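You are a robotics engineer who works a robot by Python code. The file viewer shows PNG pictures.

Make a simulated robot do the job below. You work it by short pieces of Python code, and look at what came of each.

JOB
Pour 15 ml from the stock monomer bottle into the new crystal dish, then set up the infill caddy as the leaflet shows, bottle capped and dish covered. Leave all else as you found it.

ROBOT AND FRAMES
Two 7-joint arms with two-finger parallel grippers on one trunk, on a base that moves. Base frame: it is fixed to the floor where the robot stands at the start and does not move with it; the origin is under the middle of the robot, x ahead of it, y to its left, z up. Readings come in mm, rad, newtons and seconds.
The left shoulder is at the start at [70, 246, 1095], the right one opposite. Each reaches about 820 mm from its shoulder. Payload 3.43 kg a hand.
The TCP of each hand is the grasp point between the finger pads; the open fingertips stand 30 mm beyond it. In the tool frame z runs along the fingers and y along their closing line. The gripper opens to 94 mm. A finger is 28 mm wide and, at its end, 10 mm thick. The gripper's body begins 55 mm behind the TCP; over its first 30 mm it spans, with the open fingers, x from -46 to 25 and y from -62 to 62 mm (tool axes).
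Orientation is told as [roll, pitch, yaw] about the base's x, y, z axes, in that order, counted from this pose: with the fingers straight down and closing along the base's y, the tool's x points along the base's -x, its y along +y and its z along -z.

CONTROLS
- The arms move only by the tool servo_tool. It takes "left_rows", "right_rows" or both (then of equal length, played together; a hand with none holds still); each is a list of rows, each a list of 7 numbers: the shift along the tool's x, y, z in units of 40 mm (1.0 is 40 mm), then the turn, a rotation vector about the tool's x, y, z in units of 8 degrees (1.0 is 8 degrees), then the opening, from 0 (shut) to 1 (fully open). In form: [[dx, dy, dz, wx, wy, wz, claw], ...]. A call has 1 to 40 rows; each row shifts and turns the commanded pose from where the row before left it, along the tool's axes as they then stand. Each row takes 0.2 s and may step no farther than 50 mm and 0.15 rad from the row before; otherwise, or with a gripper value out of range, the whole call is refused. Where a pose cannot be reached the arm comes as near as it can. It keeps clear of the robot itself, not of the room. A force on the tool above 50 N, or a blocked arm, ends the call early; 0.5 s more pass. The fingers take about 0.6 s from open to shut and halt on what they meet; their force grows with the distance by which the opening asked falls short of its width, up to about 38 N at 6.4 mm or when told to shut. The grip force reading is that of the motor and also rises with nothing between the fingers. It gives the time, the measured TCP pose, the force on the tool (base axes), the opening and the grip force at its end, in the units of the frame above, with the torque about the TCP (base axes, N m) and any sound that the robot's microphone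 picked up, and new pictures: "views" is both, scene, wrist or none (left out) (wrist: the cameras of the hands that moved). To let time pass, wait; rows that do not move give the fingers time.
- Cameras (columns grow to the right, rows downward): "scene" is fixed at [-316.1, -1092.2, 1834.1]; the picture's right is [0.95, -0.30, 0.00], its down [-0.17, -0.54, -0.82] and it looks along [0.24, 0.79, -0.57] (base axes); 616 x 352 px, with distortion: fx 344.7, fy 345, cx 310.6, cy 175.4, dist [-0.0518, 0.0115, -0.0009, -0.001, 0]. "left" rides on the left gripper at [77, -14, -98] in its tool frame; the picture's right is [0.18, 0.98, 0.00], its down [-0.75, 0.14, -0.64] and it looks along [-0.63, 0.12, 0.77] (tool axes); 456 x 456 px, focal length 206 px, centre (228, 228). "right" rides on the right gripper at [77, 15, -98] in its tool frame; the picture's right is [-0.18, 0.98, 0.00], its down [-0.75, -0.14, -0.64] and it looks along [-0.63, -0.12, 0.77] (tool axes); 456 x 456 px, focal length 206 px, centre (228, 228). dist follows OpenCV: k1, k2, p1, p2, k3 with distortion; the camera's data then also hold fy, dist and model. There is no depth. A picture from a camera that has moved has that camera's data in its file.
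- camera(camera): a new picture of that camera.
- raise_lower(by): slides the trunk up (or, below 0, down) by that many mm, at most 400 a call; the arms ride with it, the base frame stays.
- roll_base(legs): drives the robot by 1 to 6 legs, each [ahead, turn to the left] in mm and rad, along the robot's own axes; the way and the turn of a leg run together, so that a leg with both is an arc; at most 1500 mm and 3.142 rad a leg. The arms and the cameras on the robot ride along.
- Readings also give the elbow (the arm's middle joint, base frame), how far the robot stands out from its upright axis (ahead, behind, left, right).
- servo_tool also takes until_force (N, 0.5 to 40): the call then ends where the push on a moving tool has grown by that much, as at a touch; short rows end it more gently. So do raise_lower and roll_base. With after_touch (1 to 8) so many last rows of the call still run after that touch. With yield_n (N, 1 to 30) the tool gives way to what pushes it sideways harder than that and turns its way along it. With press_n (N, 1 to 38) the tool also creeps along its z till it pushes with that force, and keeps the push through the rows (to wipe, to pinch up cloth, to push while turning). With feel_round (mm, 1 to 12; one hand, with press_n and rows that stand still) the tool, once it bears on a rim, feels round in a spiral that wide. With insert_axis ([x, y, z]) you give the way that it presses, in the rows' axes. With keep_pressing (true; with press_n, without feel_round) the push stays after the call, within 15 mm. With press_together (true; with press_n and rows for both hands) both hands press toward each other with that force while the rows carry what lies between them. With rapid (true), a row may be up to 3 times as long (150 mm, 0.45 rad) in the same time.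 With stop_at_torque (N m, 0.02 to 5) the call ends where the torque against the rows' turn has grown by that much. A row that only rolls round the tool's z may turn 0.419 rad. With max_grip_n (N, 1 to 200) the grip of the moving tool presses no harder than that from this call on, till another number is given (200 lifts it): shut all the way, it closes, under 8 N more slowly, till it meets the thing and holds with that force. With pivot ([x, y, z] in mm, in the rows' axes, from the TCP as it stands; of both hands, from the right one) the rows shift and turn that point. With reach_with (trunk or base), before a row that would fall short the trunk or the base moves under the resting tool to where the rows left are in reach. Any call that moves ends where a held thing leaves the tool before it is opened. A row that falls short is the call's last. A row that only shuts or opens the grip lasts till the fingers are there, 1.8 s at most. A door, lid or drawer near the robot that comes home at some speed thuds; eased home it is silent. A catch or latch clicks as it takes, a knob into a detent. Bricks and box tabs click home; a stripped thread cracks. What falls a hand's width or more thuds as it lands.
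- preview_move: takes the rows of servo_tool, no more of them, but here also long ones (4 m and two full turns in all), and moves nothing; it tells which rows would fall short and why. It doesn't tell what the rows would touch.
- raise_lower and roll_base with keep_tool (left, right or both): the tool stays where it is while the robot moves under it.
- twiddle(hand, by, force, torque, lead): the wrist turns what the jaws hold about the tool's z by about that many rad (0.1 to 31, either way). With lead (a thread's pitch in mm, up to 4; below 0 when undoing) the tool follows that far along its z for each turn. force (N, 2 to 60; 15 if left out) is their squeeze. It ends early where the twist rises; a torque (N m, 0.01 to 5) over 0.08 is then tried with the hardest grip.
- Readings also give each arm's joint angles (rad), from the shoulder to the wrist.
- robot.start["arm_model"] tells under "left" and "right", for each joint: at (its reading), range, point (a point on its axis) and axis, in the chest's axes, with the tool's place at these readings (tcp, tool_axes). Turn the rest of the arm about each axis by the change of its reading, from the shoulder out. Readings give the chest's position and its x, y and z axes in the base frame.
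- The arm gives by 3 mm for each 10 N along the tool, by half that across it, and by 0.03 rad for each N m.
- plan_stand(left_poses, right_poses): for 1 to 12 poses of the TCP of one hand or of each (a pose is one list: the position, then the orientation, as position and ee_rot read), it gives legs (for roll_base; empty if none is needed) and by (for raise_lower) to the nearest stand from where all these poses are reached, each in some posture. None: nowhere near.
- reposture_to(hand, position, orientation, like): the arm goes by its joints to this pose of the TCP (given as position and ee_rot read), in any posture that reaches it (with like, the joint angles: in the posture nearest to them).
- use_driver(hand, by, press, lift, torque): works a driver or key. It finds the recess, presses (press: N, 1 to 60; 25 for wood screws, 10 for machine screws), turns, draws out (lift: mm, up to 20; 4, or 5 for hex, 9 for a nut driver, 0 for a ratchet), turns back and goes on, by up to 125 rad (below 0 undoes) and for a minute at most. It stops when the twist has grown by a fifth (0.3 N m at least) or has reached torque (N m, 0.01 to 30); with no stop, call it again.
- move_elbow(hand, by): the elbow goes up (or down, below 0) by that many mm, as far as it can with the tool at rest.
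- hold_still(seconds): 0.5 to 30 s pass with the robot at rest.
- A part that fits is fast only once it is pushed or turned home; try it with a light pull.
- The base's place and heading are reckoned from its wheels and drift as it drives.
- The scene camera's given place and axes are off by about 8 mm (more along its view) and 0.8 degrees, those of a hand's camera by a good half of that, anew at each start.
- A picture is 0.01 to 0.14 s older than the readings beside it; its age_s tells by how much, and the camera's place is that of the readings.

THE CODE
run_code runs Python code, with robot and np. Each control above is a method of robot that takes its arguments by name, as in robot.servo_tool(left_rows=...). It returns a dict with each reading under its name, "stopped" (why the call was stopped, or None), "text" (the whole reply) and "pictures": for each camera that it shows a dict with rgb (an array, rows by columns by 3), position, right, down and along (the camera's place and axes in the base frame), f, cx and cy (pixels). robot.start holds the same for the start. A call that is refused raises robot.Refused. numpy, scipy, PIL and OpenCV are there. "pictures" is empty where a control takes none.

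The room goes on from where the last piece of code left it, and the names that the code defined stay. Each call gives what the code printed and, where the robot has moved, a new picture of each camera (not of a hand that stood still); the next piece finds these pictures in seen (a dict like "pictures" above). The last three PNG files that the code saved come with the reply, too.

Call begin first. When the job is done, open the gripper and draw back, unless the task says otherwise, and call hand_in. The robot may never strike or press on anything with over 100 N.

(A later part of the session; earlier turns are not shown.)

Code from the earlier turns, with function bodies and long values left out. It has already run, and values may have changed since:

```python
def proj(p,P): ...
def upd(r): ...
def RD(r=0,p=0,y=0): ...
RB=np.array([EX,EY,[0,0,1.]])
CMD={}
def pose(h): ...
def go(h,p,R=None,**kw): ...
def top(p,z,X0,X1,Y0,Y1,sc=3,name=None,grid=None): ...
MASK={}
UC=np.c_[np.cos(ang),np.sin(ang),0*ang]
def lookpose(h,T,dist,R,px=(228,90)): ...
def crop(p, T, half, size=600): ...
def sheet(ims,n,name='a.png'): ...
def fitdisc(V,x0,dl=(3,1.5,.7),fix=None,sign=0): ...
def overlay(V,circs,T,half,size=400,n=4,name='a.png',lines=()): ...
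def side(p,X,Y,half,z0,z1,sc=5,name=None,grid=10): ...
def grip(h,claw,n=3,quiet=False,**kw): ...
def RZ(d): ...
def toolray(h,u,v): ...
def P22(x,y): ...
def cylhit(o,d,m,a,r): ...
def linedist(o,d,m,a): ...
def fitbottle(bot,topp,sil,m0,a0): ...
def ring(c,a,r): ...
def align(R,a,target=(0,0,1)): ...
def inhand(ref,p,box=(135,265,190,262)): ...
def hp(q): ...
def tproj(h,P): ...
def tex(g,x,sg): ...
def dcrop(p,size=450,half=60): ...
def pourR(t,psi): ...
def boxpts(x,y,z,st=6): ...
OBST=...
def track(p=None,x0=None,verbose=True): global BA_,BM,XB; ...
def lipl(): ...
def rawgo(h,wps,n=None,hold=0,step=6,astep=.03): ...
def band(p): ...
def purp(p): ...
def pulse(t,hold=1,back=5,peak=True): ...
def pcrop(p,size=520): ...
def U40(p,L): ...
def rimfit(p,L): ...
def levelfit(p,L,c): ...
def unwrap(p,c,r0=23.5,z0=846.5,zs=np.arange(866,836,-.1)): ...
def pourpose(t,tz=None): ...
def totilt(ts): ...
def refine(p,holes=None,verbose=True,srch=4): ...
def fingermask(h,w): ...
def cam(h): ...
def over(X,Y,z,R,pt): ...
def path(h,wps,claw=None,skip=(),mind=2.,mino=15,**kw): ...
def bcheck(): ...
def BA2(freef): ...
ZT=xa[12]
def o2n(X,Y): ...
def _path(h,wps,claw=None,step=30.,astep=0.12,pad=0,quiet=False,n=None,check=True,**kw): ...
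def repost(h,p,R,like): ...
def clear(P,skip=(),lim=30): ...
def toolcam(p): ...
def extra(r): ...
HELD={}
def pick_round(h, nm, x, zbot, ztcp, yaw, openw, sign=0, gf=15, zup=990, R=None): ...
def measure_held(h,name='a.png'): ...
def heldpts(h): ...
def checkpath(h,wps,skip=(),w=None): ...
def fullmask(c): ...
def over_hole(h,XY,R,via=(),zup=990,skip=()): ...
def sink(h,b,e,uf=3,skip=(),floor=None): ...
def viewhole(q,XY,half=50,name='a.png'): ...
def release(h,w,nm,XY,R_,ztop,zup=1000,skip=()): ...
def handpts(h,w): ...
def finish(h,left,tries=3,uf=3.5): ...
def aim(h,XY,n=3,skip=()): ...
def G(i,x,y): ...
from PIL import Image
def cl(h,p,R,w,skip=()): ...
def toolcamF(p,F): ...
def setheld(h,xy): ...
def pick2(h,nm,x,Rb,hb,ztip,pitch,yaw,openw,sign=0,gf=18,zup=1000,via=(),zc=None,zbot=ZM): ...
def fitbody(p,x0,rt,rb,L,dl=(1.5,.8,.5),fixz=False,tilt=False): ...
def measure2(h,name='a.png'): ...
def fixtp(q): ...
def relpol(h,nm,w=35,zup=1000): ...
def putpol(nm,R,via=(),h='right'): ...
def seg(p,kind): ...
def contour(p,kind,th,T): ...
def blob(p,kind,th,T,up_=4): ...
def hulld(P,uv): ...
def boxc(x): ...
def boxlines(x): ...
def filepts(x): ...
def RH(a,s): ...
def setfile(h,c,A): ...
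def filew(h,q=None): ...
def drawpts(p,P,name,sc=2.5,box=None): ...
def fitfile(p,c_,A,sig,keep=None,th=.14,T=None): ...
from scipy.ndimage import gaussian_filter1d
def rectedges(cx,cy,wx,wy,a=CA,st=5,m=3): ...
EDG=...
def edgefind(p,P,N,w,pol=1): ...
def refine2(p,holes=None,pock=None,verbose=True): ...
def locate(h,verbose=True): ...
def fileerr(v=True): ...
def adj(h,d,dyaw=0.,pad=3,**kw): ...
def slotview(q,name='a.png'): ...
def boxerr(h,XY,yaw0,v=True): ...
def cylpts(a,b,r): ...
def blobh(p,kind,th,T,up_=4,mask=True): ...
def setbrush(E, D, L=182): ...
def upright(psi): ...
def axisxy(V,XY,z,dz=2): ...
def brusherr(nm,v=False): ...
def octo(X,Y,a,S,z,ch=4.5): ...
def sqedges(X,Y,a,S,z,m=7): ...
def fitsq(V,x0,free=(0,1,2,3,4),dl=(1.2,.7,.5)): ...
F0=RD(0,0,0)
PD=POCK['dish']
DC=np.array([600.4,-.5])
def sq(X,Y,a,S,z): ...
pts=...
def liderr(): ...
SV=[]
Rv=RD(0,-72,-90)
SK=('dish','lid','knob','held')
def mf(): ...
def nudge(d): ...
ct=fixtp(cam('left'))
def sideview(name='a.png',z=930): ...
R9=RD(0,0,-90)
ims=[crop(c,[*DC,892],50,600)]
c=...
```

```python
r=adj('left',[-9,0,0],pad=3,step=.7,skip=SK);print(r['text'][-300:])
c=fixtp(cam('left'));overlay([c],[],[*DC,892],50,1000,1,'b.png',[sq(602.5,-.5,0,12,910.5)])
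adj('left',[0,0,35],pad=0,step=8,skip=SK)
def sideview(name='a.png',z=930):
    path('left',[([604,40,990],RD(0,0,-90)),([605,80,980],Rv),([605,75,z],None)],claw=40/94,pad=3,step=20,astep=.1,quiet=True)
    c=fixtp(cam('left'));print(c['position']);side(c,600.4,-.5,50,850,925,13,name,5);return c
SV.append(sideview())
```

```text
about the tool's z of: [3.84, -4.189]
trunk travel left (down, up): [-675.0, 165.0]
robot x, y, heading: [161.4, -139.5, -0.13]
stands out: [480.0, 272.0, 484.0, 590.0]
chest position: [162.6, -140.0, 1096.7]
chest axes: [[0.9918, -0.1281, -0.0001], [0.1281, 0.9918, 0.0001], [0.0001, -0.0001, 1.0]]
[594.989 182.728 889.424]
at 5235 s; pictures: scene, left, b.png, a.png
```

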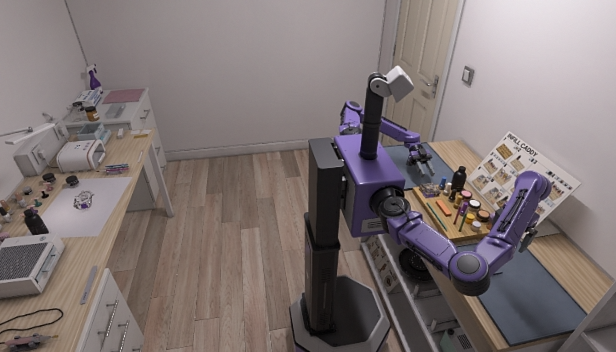

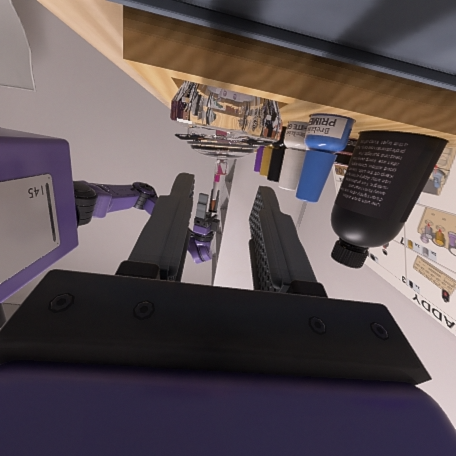

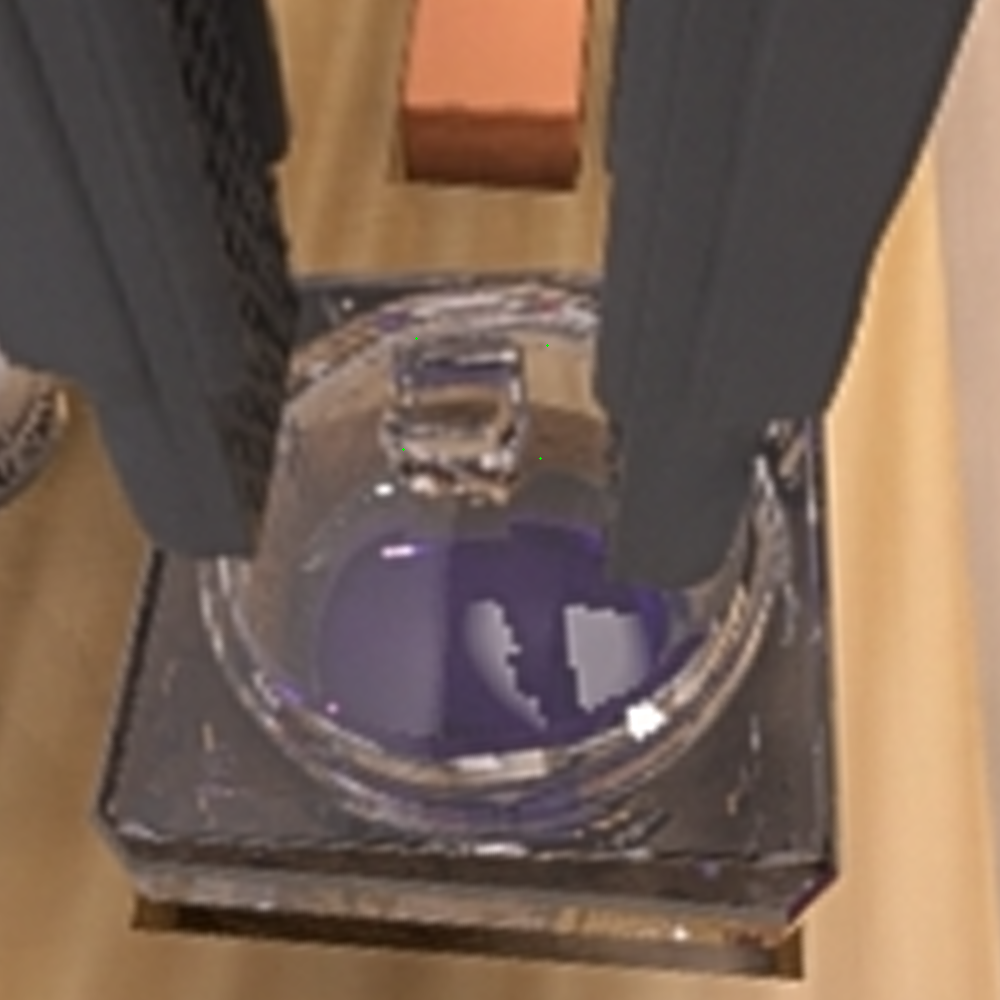

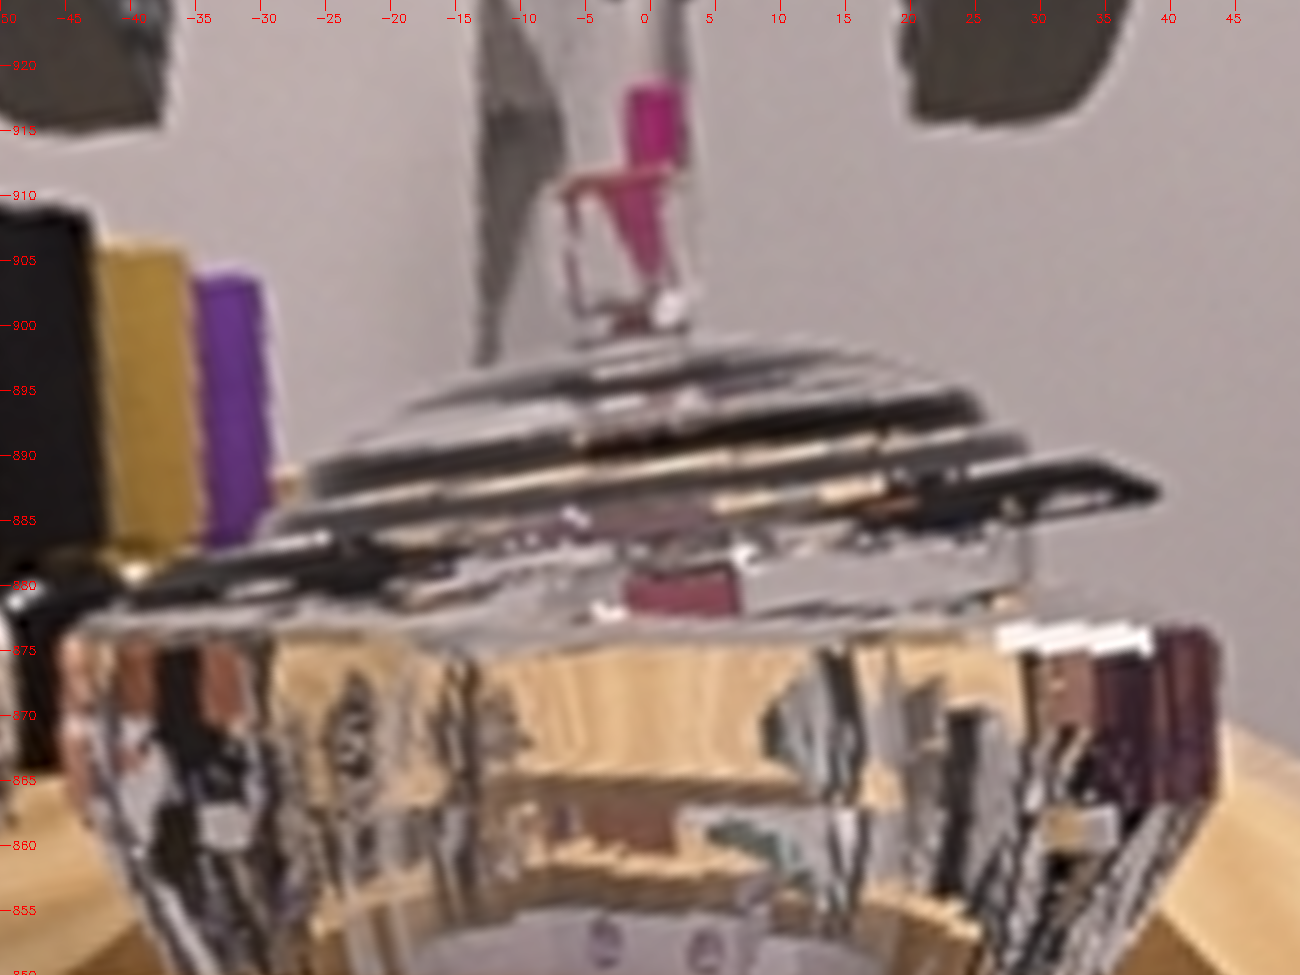

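```python
path('left',[([605,80,985],None),([603,20,990],R9),([602.3,-.5,955],None)],claw=30/94,pad=1,step=20,astep=.1,quiet=True)
r=go('left',[602.3,-.5,932.3],R9,step=3,until_force=3,pad=3,skip=SK);assert not r['stopped']
grip('left',0,7,max_grip_n=12);F=mf()
adj('left',[0,0,10],pad=2,step=1.5,skip=SK);F=mf()
for k in('lid','knob'): OBST.pop(k)
c=fixtp(cam('left'));tc=toolcamF(c,F0);overlay([tc],[],[0,0,-42],50,800,1,'a.png',[sq(0,.6,0,67.4,-46.4)])
HELD['left']=dict(nm='lid',bot=F0.T@np.array([0,.4,-53.]),ax=F0.T@np.array([1.,0,0]),pts=pts@F0)
```

```text
t=5242.3 left p=[602.7  -0.6 932.7] rpy=[  0.1   0.1 -89.9] F=[ 1.  -0.5 -0.5] M=[0.01 0.   0.  ] w=29.8 g=0.0 el=[ 459.  288. 1221.] 
t=5245.1 left p=[601.9   0.2 931.3] rpy=[ -0.1   0.  -90. ] F=[-0.7  0.2  0.2] M=[0.04 0.01 0.01] w=11.5 g=12.5 el=[ 464.  284. 1221.] 
  p [601.9   0.2 931.3] F [-0.49  0.13  0.04]
  p [601.9  -0.2 942.5] F [ 0.24 -0.1  -0.49]
at 5250 s; pictures: scene, left, a.png
```

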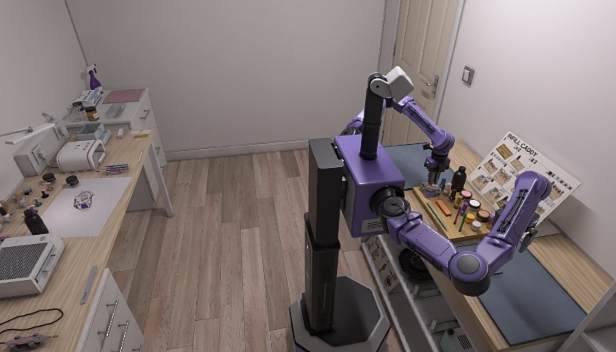

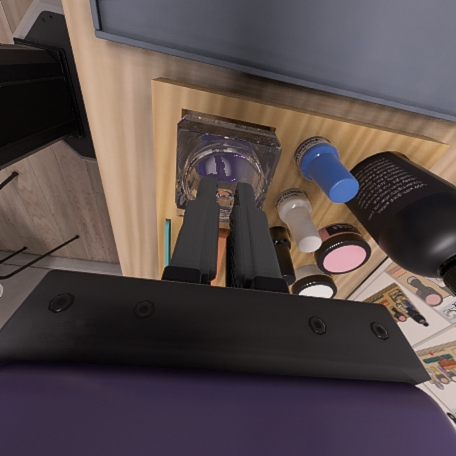

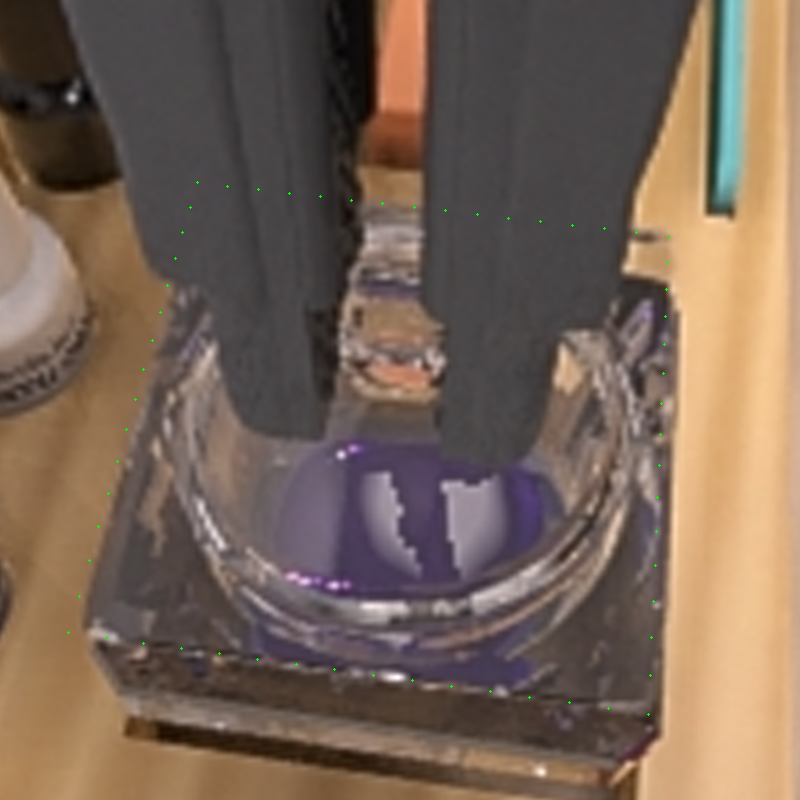

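```python
path('left',[([*CMD['left'][0][:2],965],None),([600,170,965],None),([600,170,902],None)],step=12,pad=1,quiet=True)
r=adj('left',[0,0,-15],pad=0,step=1,until_force=2.5,skip=('held','mat'));F=mf()
grip('left',30/94,6);HELD.pop('left');adj('left',[0,0,30],pad=3,step=6)
OBST['lid']=(600,170,48,852);OBST['knob']=(600,170,9,871)
c=fixtp(cam('left'));LV2=[c];overlay([c],[],[600,170,852],50,800,1,'b.png',[sq(600,170,0,67.4,844)])
DV2=[]
for T,R,dist,px in [((601,0,875),RD(0,-25,-90),180,(228,110)),((601,0,875),RD(0,8,-90),175,(228,80)),((601,0,875),RD(0,8,0),175,(228,80)),((601,0,875),RD(0,-25,0),180,(228,110))]:
    p,cp=lookpose('left',T,dist,R,px);print(p.round(0),cp.round(0),cl('left',p,R,94))
```

```text
t=5258.3 left p=[597.  169.7 891.8] rpy=[  0.1  -0.1 -90. ] F=[ 0.5 -0.5 -0.4] M=[-0.01  0.01  0.02] w=11.4 g=12.0 el=[ 356.  389. 1145.] STOP: stopped in row 13 (left hand): the force on the tool changed by as much as was asked; the commanded pose now lies on the row's line, as far along as the tool got
  p [597.  169.7 891.8] F [-0.03  0.11 -0.33]
t=5261.1 left p=[597.1 169.6 891.7] rpy=[  0.1   0.  -90. ] F=[-0.5 -0.7 -0.2] M=[ 0.   -0.01 -0.03] w=30.1 g=0.1 el=[ 356.  394. 1148.] 
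[605.  -0. 972.] [ 595.  103. 1023.] {}
[608. -71. 951.] [ 598.  -12. 1050.] {'whitec': 18.3, 'blackc': 1.7}
[672.   7. 951.] [ 613.   -3. 1050.] {'bluec': 22.6, 'whitec': 3.5, 'blackc': 12.3}
[601.   4. 972.] [ 498.   -6. 1023.] {}
at 5263 s; pictures: scene, left, b.png
```

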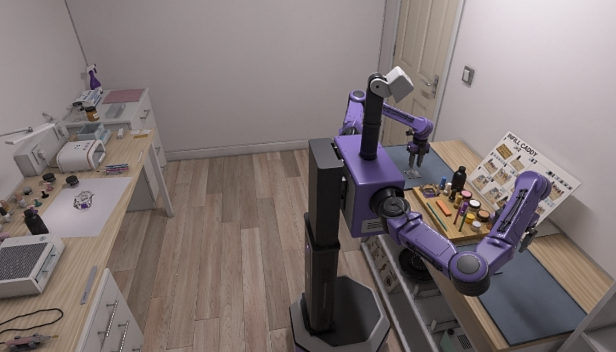

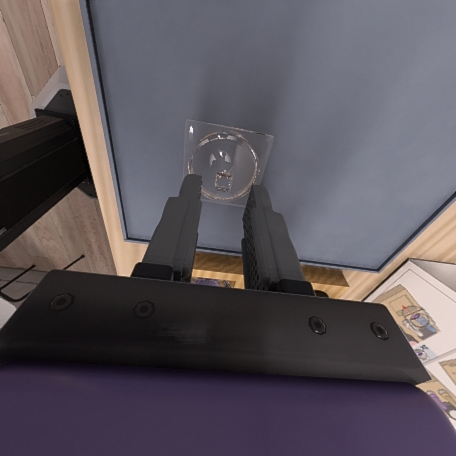

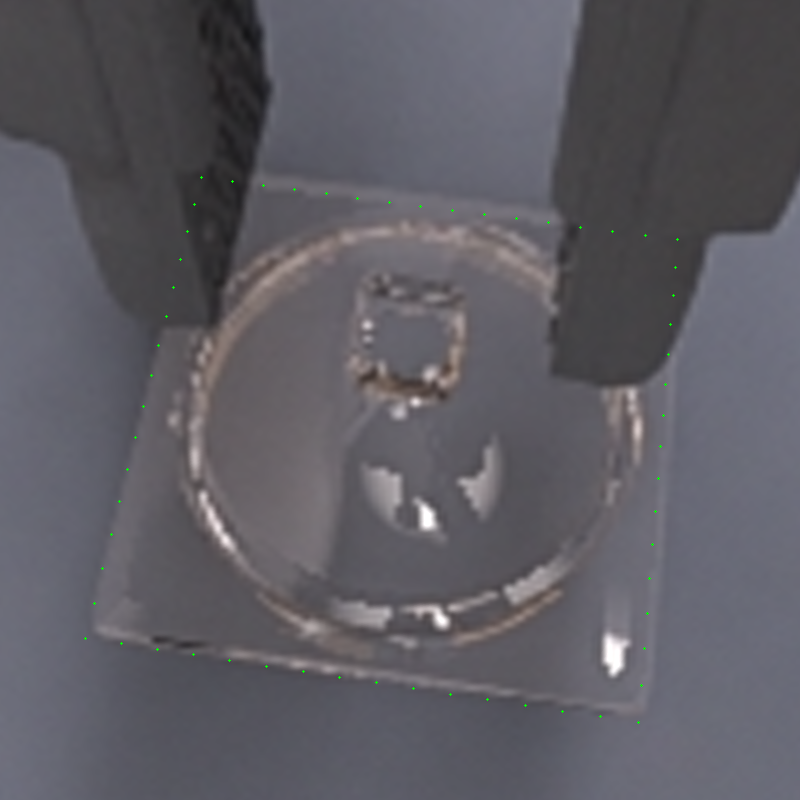

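```python
DV2=[]
for p,R in [((605,0,972),RD(0,-25,-90)),((606,-65,975),RD(0,8,-90)),((660,7,985),RD(0,8,0)),((610,4,972),RD(0,-25,0))]:
    p0=CMD['left'][0];zs=1000
    path('left',[([*p0[:2],zs],None),([*p[:2],zs],R),(p,R)],claw=1,pad=3,quiet=True,step=25);c=cam('left');MASK['left']=fingermask('left',94);DV2.append(fixtp(c))
sheet([top(p,879,551,651,-50,50,7,grid=10) for p in DV2],2,'a.png')
sheet([top(p,ZT,531,671,-90,60,4.6,grid=10) for p in DV2],2,'b.png')
```

```text
at 5275 s; pictures: scene, left, a.png, b.png
```

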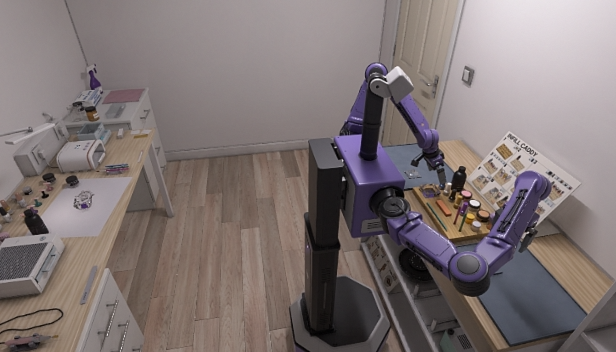

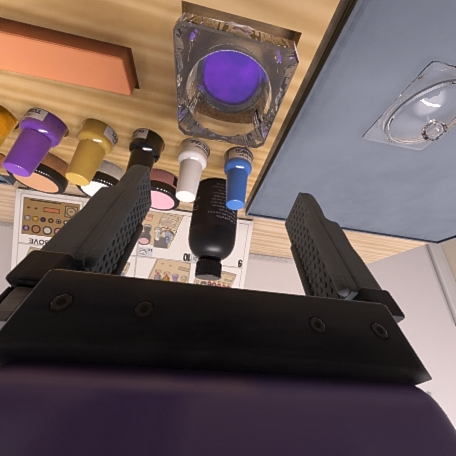

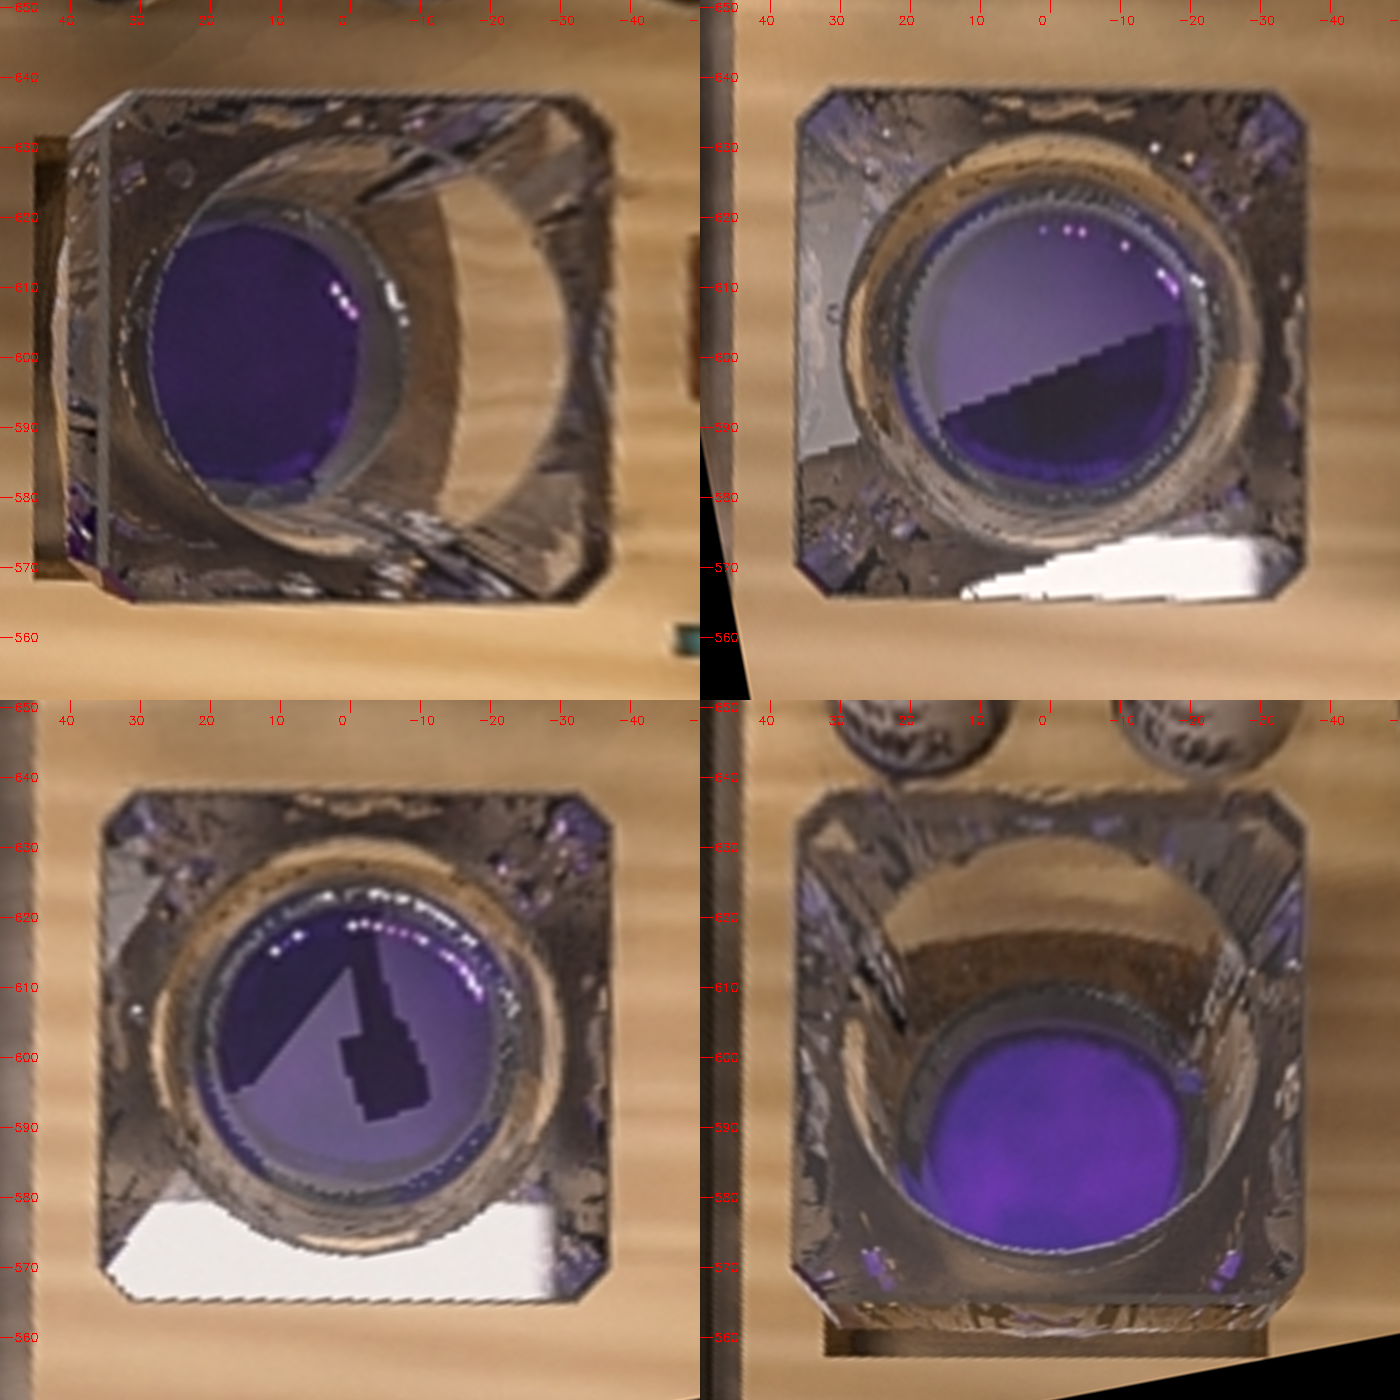

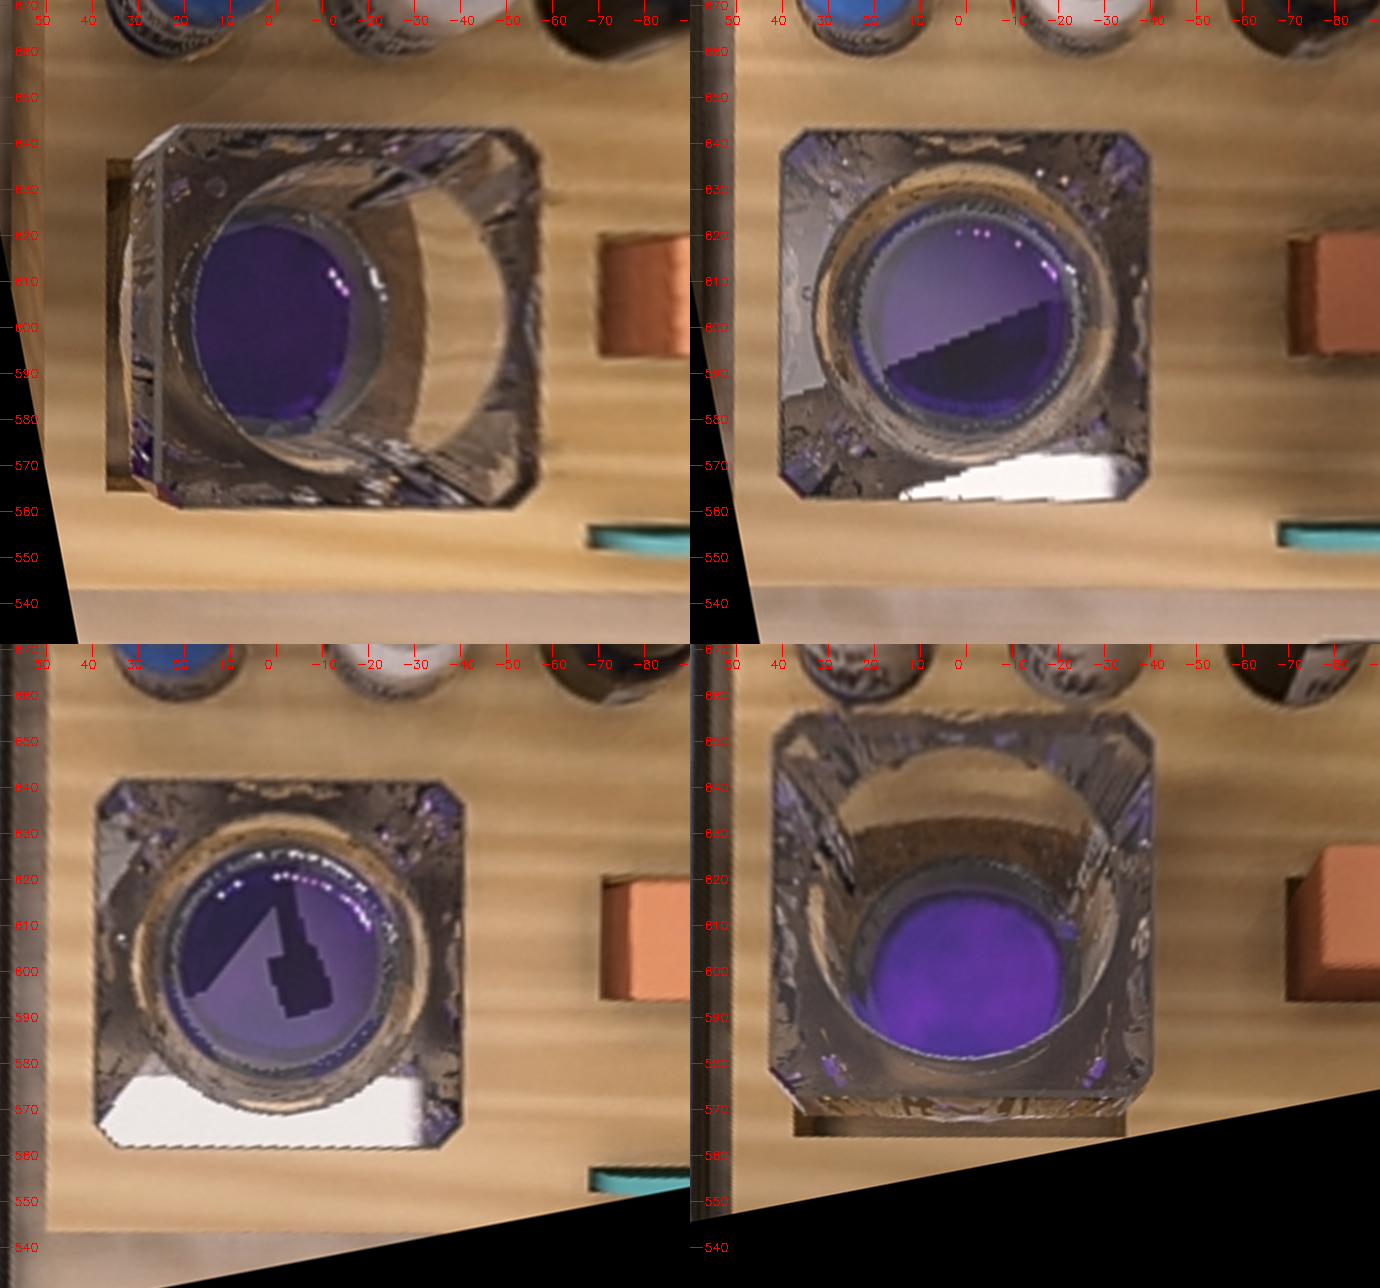

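```python
def seg_edges(p0,p1,n,st=4):
    P=np.linspace(np.r_[p0,ZT],np.r_[p1,ZT],max(2,int(np.linalg.norm(np.subtract(p1,p0))/st)+1));return P,np.tile(np.r_[n,0.],(len(P),1))
def visedges(c,extra=()):
    # pocket edges whose sight line misses the dish, lid, buffer and fingers
    P=np.vstack([rectedges(600.92,.25,72.7,72.7,st=2,m=1.2)[0],rectedges(607.63,-119.14,27.1,96.8,st=3,m=1.5)[0]]);N=np.vstack([rectedges(600.92,.25,72.7,72.7,st=2,m=1.2)[1],rectedges(607.63,-119.14,27.1,96.8,st=3,m=1.5)[1]])
    occ=[np.vstack([sq(601.6,-.8,0,74.6,z) for z in(868,879.5)]+[sq(601.6,-.8,0,66,859)]),boxc([607.6,-119.1,90,95.3,25.2,859,869.5]),*extra]
    ok=np.ones(len(P),bool)
    for O in occ:
        O=O[(O-c['position'])@c['along']>10]
        for s in(-1.3,1.3): ok&=hulld(proj(c,O),proj(c,P+s*N))>.3
    return P[ok],N[ok]
def locate3(c,extra=(),v=True):
    EDG['vis']=visedges(c,extra);MASK[c['h']]=fingermask(c['h'],c['w']);return fixtp(refine2(c,[],['vis'],v))
QV=[locate3(c) for c in DV2]
for q in QV: q.pop('fl',None)
for z in(878.5,879.2,880): print(z,[fitdisc([q],[601.8,-1,z,29.7],dl=(1,.5),fix=(2,))[0] for q in (QV[0],QV[3])])
print(fitdisc([QV[0],QV[3]],[601.8,-1,879,29.7],dl=(1,.5)),fitdisc(QV,[601.8,-1,879,29.7],dl=(1,.5)),fitsq(QV,[601.8,-1,0,73,879],dl=(.8,.5)))
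```

```text
refine2 left [] edges 40 med 0.00 [ 0.54 -0.16  0.71] [ 0.   -0.01 -0.01]
 refine2 left [] edges 0 med 0.00 [0. 0. 0.] [0. 0. 0.]
 refine2 left [] edges 0 med 0.00 [0. 0. 0.] [0. 0. 0.]
 refine2 left [] edges 33 med 0.00 [ 0.69 -0.81  0.03] [-0.01 -0.01 -0.01]
878.5 [array([602.16,  -1.93, 878.5 ,  30.41]), array([602.68,  -0.87, 878.5 ,  30.06])]
879.2 [array([602.13,  -1.42, 879.2 ,  30.26]), array([602.22,  -0.91, 879.2 ,  29.91])]
880 [array([602.13,  -0.83, 880.  ,  30.09]), array([601.7 ,  -0.93, 880.  ,  29.74])]
(array([601.97,  -0.87, 879.72,  29.92]), np.float64(7.53)) (array([601.79,  -0.68, 880.05,  29.92]), np.float64(7.46)) (array([601.91,  -0.64,  -0.16,  72.63, 879.58]), np.float64(8.52))
at 5275 s; pictures: none, as the robot has not moved
```

```python
DC=np.array([601.95,-.85]);ZD=879.7
yl,s_=fitsq(LV2,[599.2,169,0,67.4,844],free=(0,1,2),dl=(.8,.5));print(yl,s_)
R0=RD(0,0,yl[2])
path('left',[([610,60,1000],R0),([yl[0],yl[1],1000],None),([yl[0],yl[1],915],None)],claw=30/94,pad=3,quiet=True,step=22)
c=fixtp(cam('left'));yl2,s_=fitsq([c],yl,free=(0,1,2),dl=(1.2,.8,.5));print(yl2,s_,c['tp_true'])
overlay([c],[],[*yl[:2],852],50,700,1,'b.png',[sq(*yl2)])
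assert np.hypot(*(yl2-yl)[:2])<3
r=go('left',[yl2[0],yl2[1]-.4,890.5],RD(0,0,yl2[2]),step=2.5,until_force=3,pad=2,skip=('lid','knob'))
r=grip('left',0,7,max_grip_n=26)
c0=fixtp(cam('left'));OBST.pop('lid');OBST.pop('knob');zt=c0['tp_true'][2]*.5+pose('left')[0][2]*.5
go('left',CMD['left'][0]+[0,0,12],None,step=3,pad=3)
c=fixtp(cam('left'));tc=toolcamF(c,F0);tc0=toolcamF(c0,F0)
yh,s_=fitsq([tc,tc0],[0,.3,0,67.4,844-zt],free=(0,1,2),dl=(1,.7,.5));print(yh,s_,zt)
overlay([tc0,tc],[],[0,0,-42],50,750,2,'a.png',[sq(*yh)])
```

```text
[600.02 169.69   0.71  67.4  844.  ] 4.52
[600.06 167.78   0.01  67.4  844.  ] 5.29 [601.44  171.138 916.957]
t=5281.8 left p=[599.4 167.3 891.9] rpy=[ 0.1 -0.2  0.8] F=[0.4 0.3 0.3] M=[ 0.   -0.01  0.  ] w=29.8 g=0.1 el=[ 371.  332. 1262.] 
t=5284.0 left p=[599.5 167.1 891.9] rpy=[ 0.1 -0.2  0.8] F=[-0.1 -0.4  0.7] M=[ 0.02  0.   -0.02] w=11.0 g=23.1 el=[ 371.  332. 1262.] 
t=5285.5 left p=[600.3 168.4 903.4] rpy=[ 0.1 -0.2  0.8] F=[-0.8 -0.8 -0.2] M=[-0.02  0.01  0.01] w=11.0 g=23.2 el=[ 363.  336. 1261.] 
[ -0.63  -0.27  -0.34  67.4  -47.94] 5.67 891.9402760368444
at 5286 s; pictures: scene, left, b.png, a.png
```

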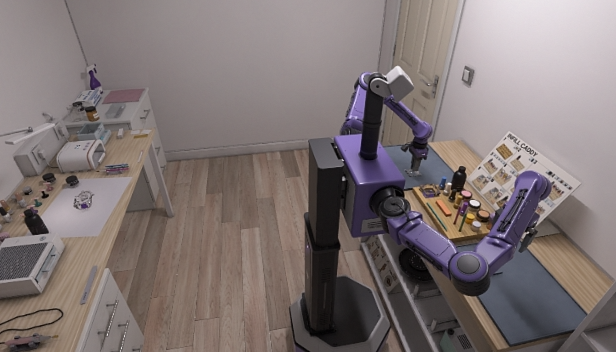

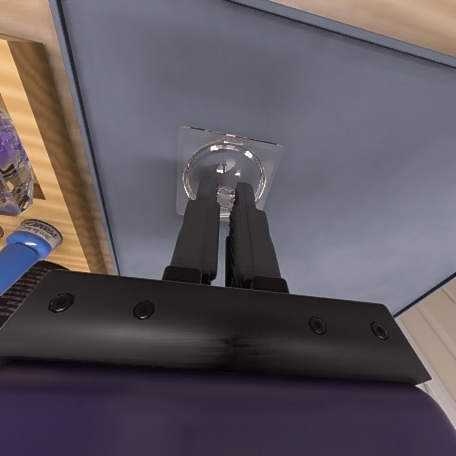

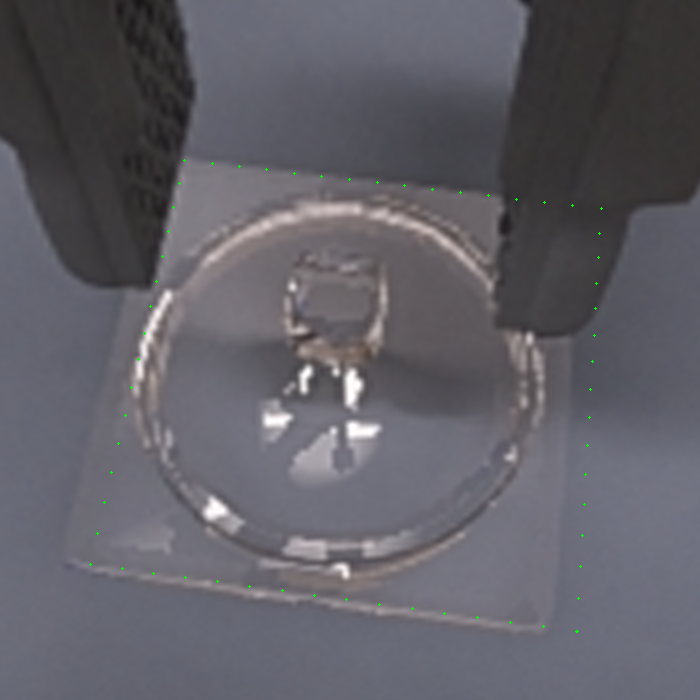

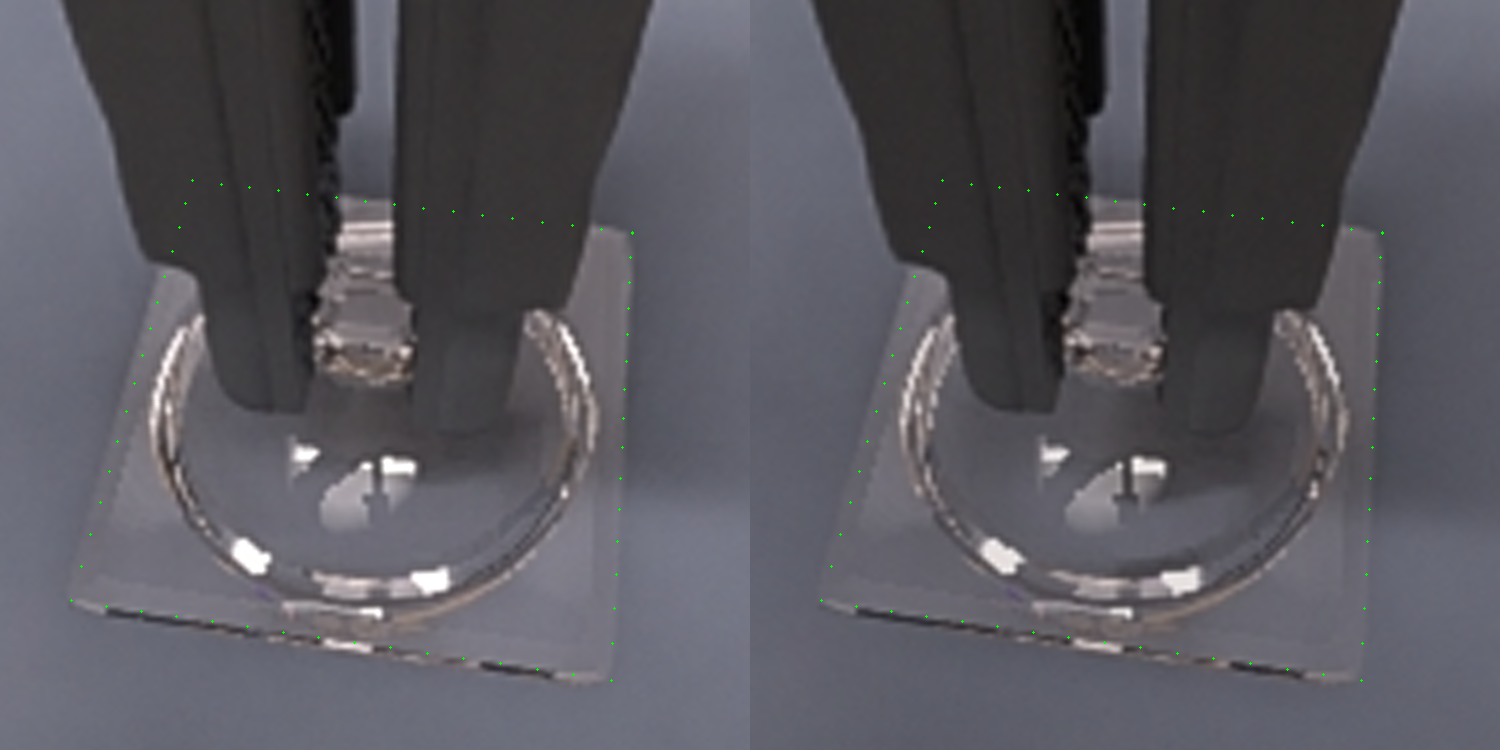

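```python
im=top(tc,844-zt,-45,45,-45,45,11,grid=5).astype(float);im=np.clip((im-70)*3,0,255).astype(np.uint8);Image.fromarray(im).save('a.png')
g=top(tc,844-zt,-45,45,-45,45,10).astype(float);g2=top(tc0,844-zt,-45,45,-45,45,10).astype(float)
for G in(g,g2):
    v_=G[...,0]*2-G[...,2]
    pr=gaussian_filter1d(v_[500:720].mean(0),3,order=1);print('Y edges',45-(60+np.argmax(pr[60:150]))/10,45-(750+np.argmin(pr[750:850]))/10)
    pr=gaussian_filter1d(v_[:,410:470].mean(1),3,order=1);print('X far',45-(60+np.argmax(pr[60:140]))/10)
    pr=gaussian_filter1d(v_[:,750:780].mean(1),3,order=1);print('X far,near',45-(60+np.argmax(pr[60:160]))/10,45-(750+np.argmin(pr[750:850]))/10)
```

```text
Y edges 30.1 -34.099999999999994
X far 33.7
X far,near 33.2 -35.0
Y edges 30.1 -34.099999999999994
X far 33.6
X far,near 33.2 -35.099999999999994
at 5286 s; pictures: a.png
```

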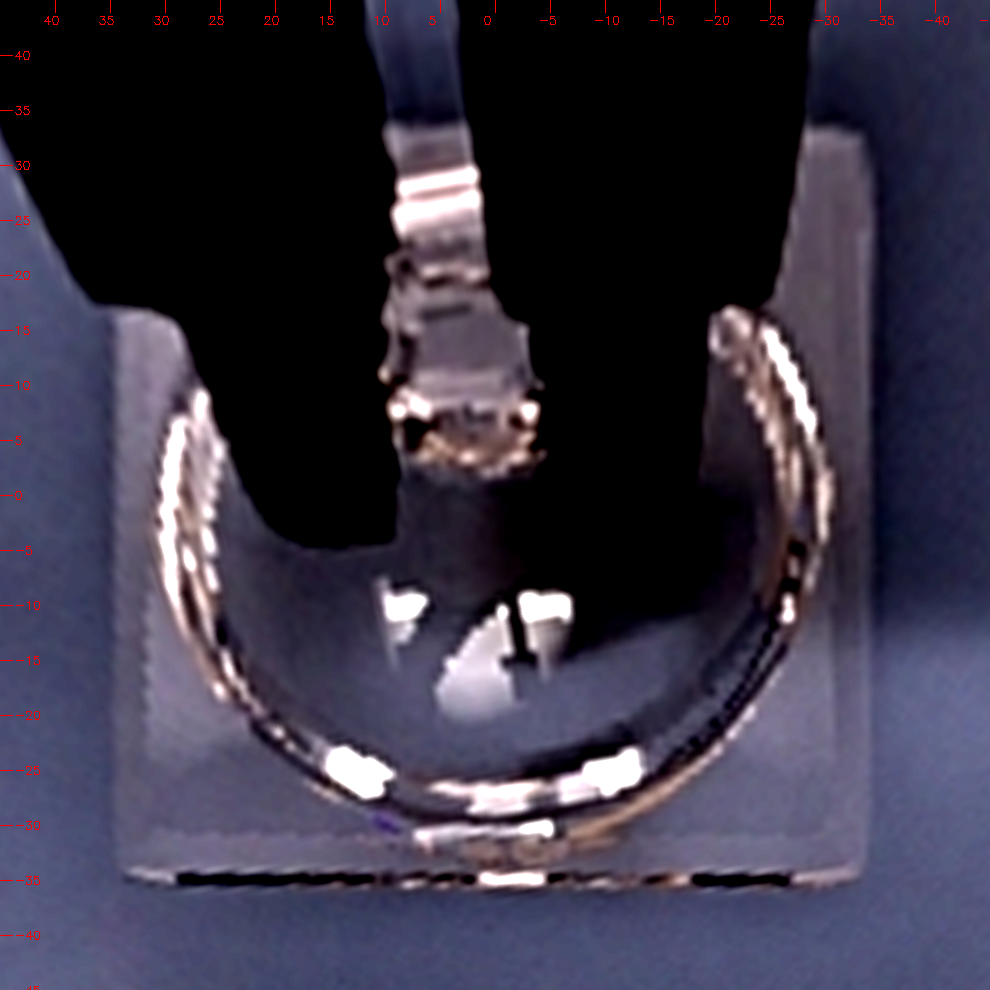

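```python
zb=837.5-zt
pts=np.vstack([np.vstack([np.linspace(a,b_,8) for a,b_ in zip(o[:-1],o[1:])]) for o in [sq(-.8,.2,0,68.6,844-zt)]]+[np.array([-.8,.2,zb])+UC*29])
HELD['left']=dict(nm='lid',bot=F0.T@np.array([-.8,.2,zb]),ax=F0.T@RZ(-.2)[:,0],pts=pts@F0)
OBST['dish']=(*DC,47,880)
R=RD(0,0,0);t=np.array([*DC,ZD+3])-R@HELD['left']['bot'];print(t)
p0=CMD['left'][0]
path('left',[([*p0[:2],t[2]+25],None),([t[0],t[1],t[2]+25],R)],step=14,quiet=True,pad=1)
go('left',t,R,step=5,pad=3,quiet=True,skip=('dish',))
def liderr():
    c=fixtp(cam('left'));q=locate3(c,[c['tp_true']+HELD['left']['pts']@c['tR_true'].T]);b=q['tp_true']+q['tR_true']@HELD['left']['bot'];a=q['tR_true']@HELD['left']['ax']
    print('  plug bottom',b.round(2),'err',(DC-b[:2]).round(2),'yaw',np.degrees(np.arctan2(a[1],a[0])).round(2));return q,b
for i in range(5):
    q,b=liderr();e=DC-b[:2]
    if (np.linalg.norm(e)<.4 and b[2]<ZD+2.8) or i==4: break
    adj('left',[*(e*.75),(ZD+1.8-b[2])*.8],skip=SK)
overlay([q],[],[*DC,875],55,1000,1,'a.png',[octo(*DC,-.16,72.6,ZD),sq(*PD,-.16,72.7,ZT)])
```

```text
[602.752  -1.04  937.14 ]
 refine2 left [] edges 38 med 0.00 [ 0.67 -0.64 -0.11] [-0.01 -0.01  0.02]
  plug bottom [601.98  -1.26 882.96] err [-0.03  0.41] yaw 0.11
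 refine2 left [] edges 38 med 0.00 [1.58 0.43 0.38] [ 0.01 -0.   -0.02]
  plug bottom [601.69  -1.38 881.4 ] err [0.26 0.53] yaw 0.19
 refine2 left [] edges 38 med 0.01 [1.33 0.3  0.18] [ 0.01 -0.01 -0.04]
  plug bottom [601.35  -1.42 881.2 ] err [0.6  0.57] yaw 0.17
 refine2 left [] edges 38 med 0.00 [ 1.03 -0.15  0.37] [-0.   -0.01 -0.01]
  plug bottom [601.98   0.15 881.41] err [-0.03 -1.  ] yaw 0.11
 refine2 left [] edges 38 med 0.00 [ 0.56 -0.94  0.3 ] [-0.01 -0.    0.03]
  plug bottom [602.03  -1.35 881.08] err [-0.08  0.5 ] yaw 0.11
at 5295 s; pictures: scene, left, a.png
```

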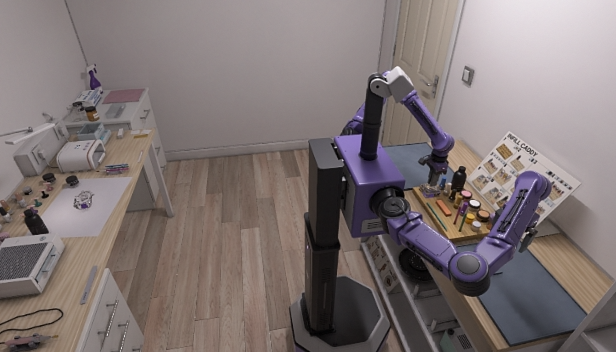

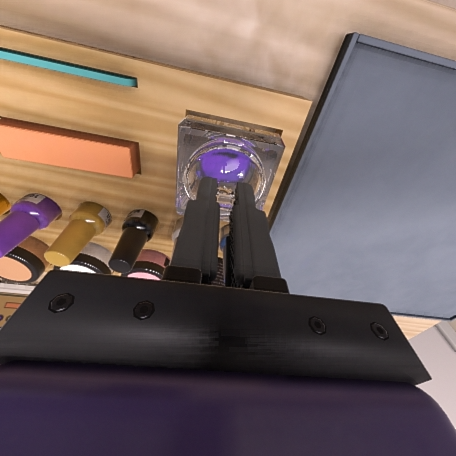

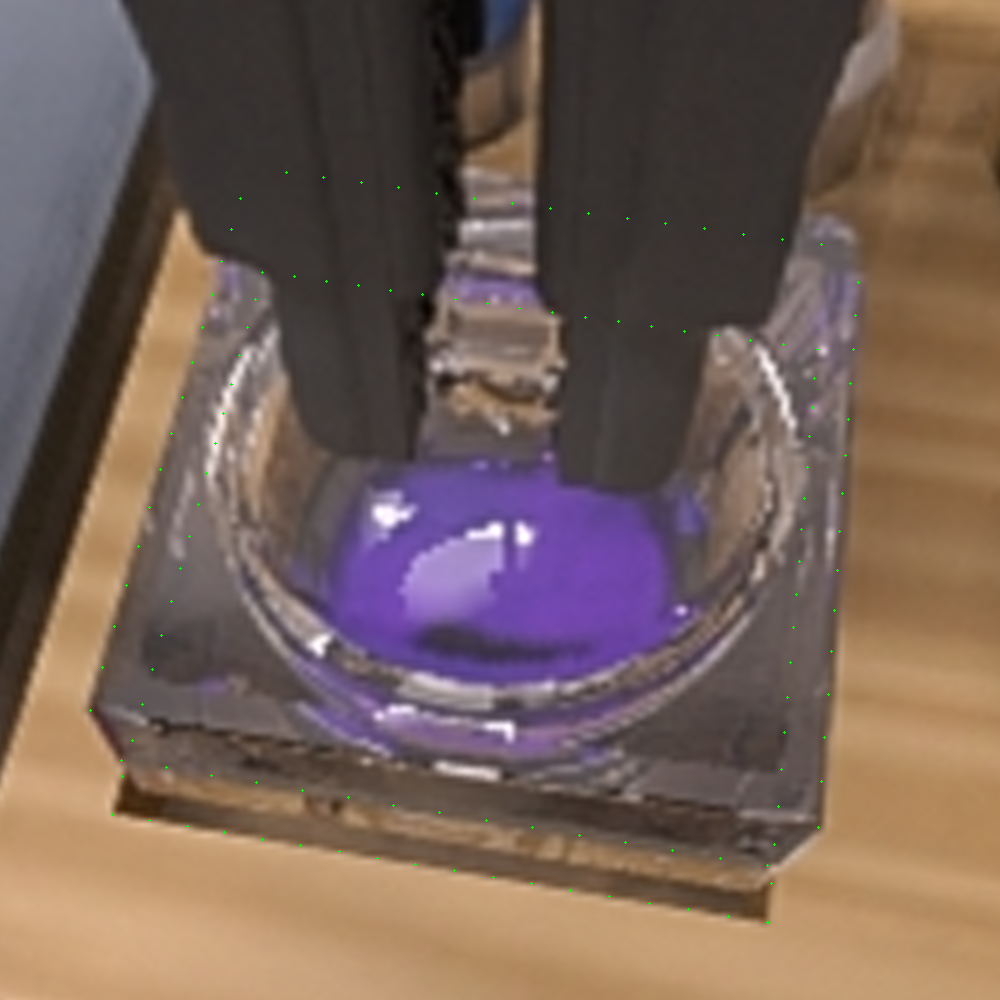

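```python
z0=pose('left')[0][2]
r=adj('left',[0,.4,-10],pad=0,step=.8,until_force=3,skip=SK)
r=upd(robot.hold_still(seconds=1.5));print('sank',z0-pose('left')[0][2],RB@r['left_mean force'],RB@r['left_moment'])
q,b=liderr()
overlay([q],[],[*DC,875],55,1000,1,'a.png',[sq(*DC,-.2,68.4,ZD)])
```

```text
t=5297.1 left p=[603.8   0.1 933.6] rpy=[0.2 0.1 0.3] F=[0.3 0.  0.9] M=[0.01 0.   0.01] w=11.0 g=23.2 el=[ 426.  214. 1308.] STOP: stopped in row 7 (left hand): the force on the tool changed by as much as was asked; the commanded pose now lies on the row's line, as far along as the tool got
sank 1.099999999999909 [0.061 0.32  0.55 ] [ 0.005  0.041 -0.01 ]
 refine2 left [] edges 38 med 0.00 [ 0.26 -0.23  0.18] [-0.   -0.   -0.01]
  plug bottom [602.33  -0.88 879.75] err [-0.38  0.03] yaw 0.14
at 5299 s; pictures: scene, a.png
```

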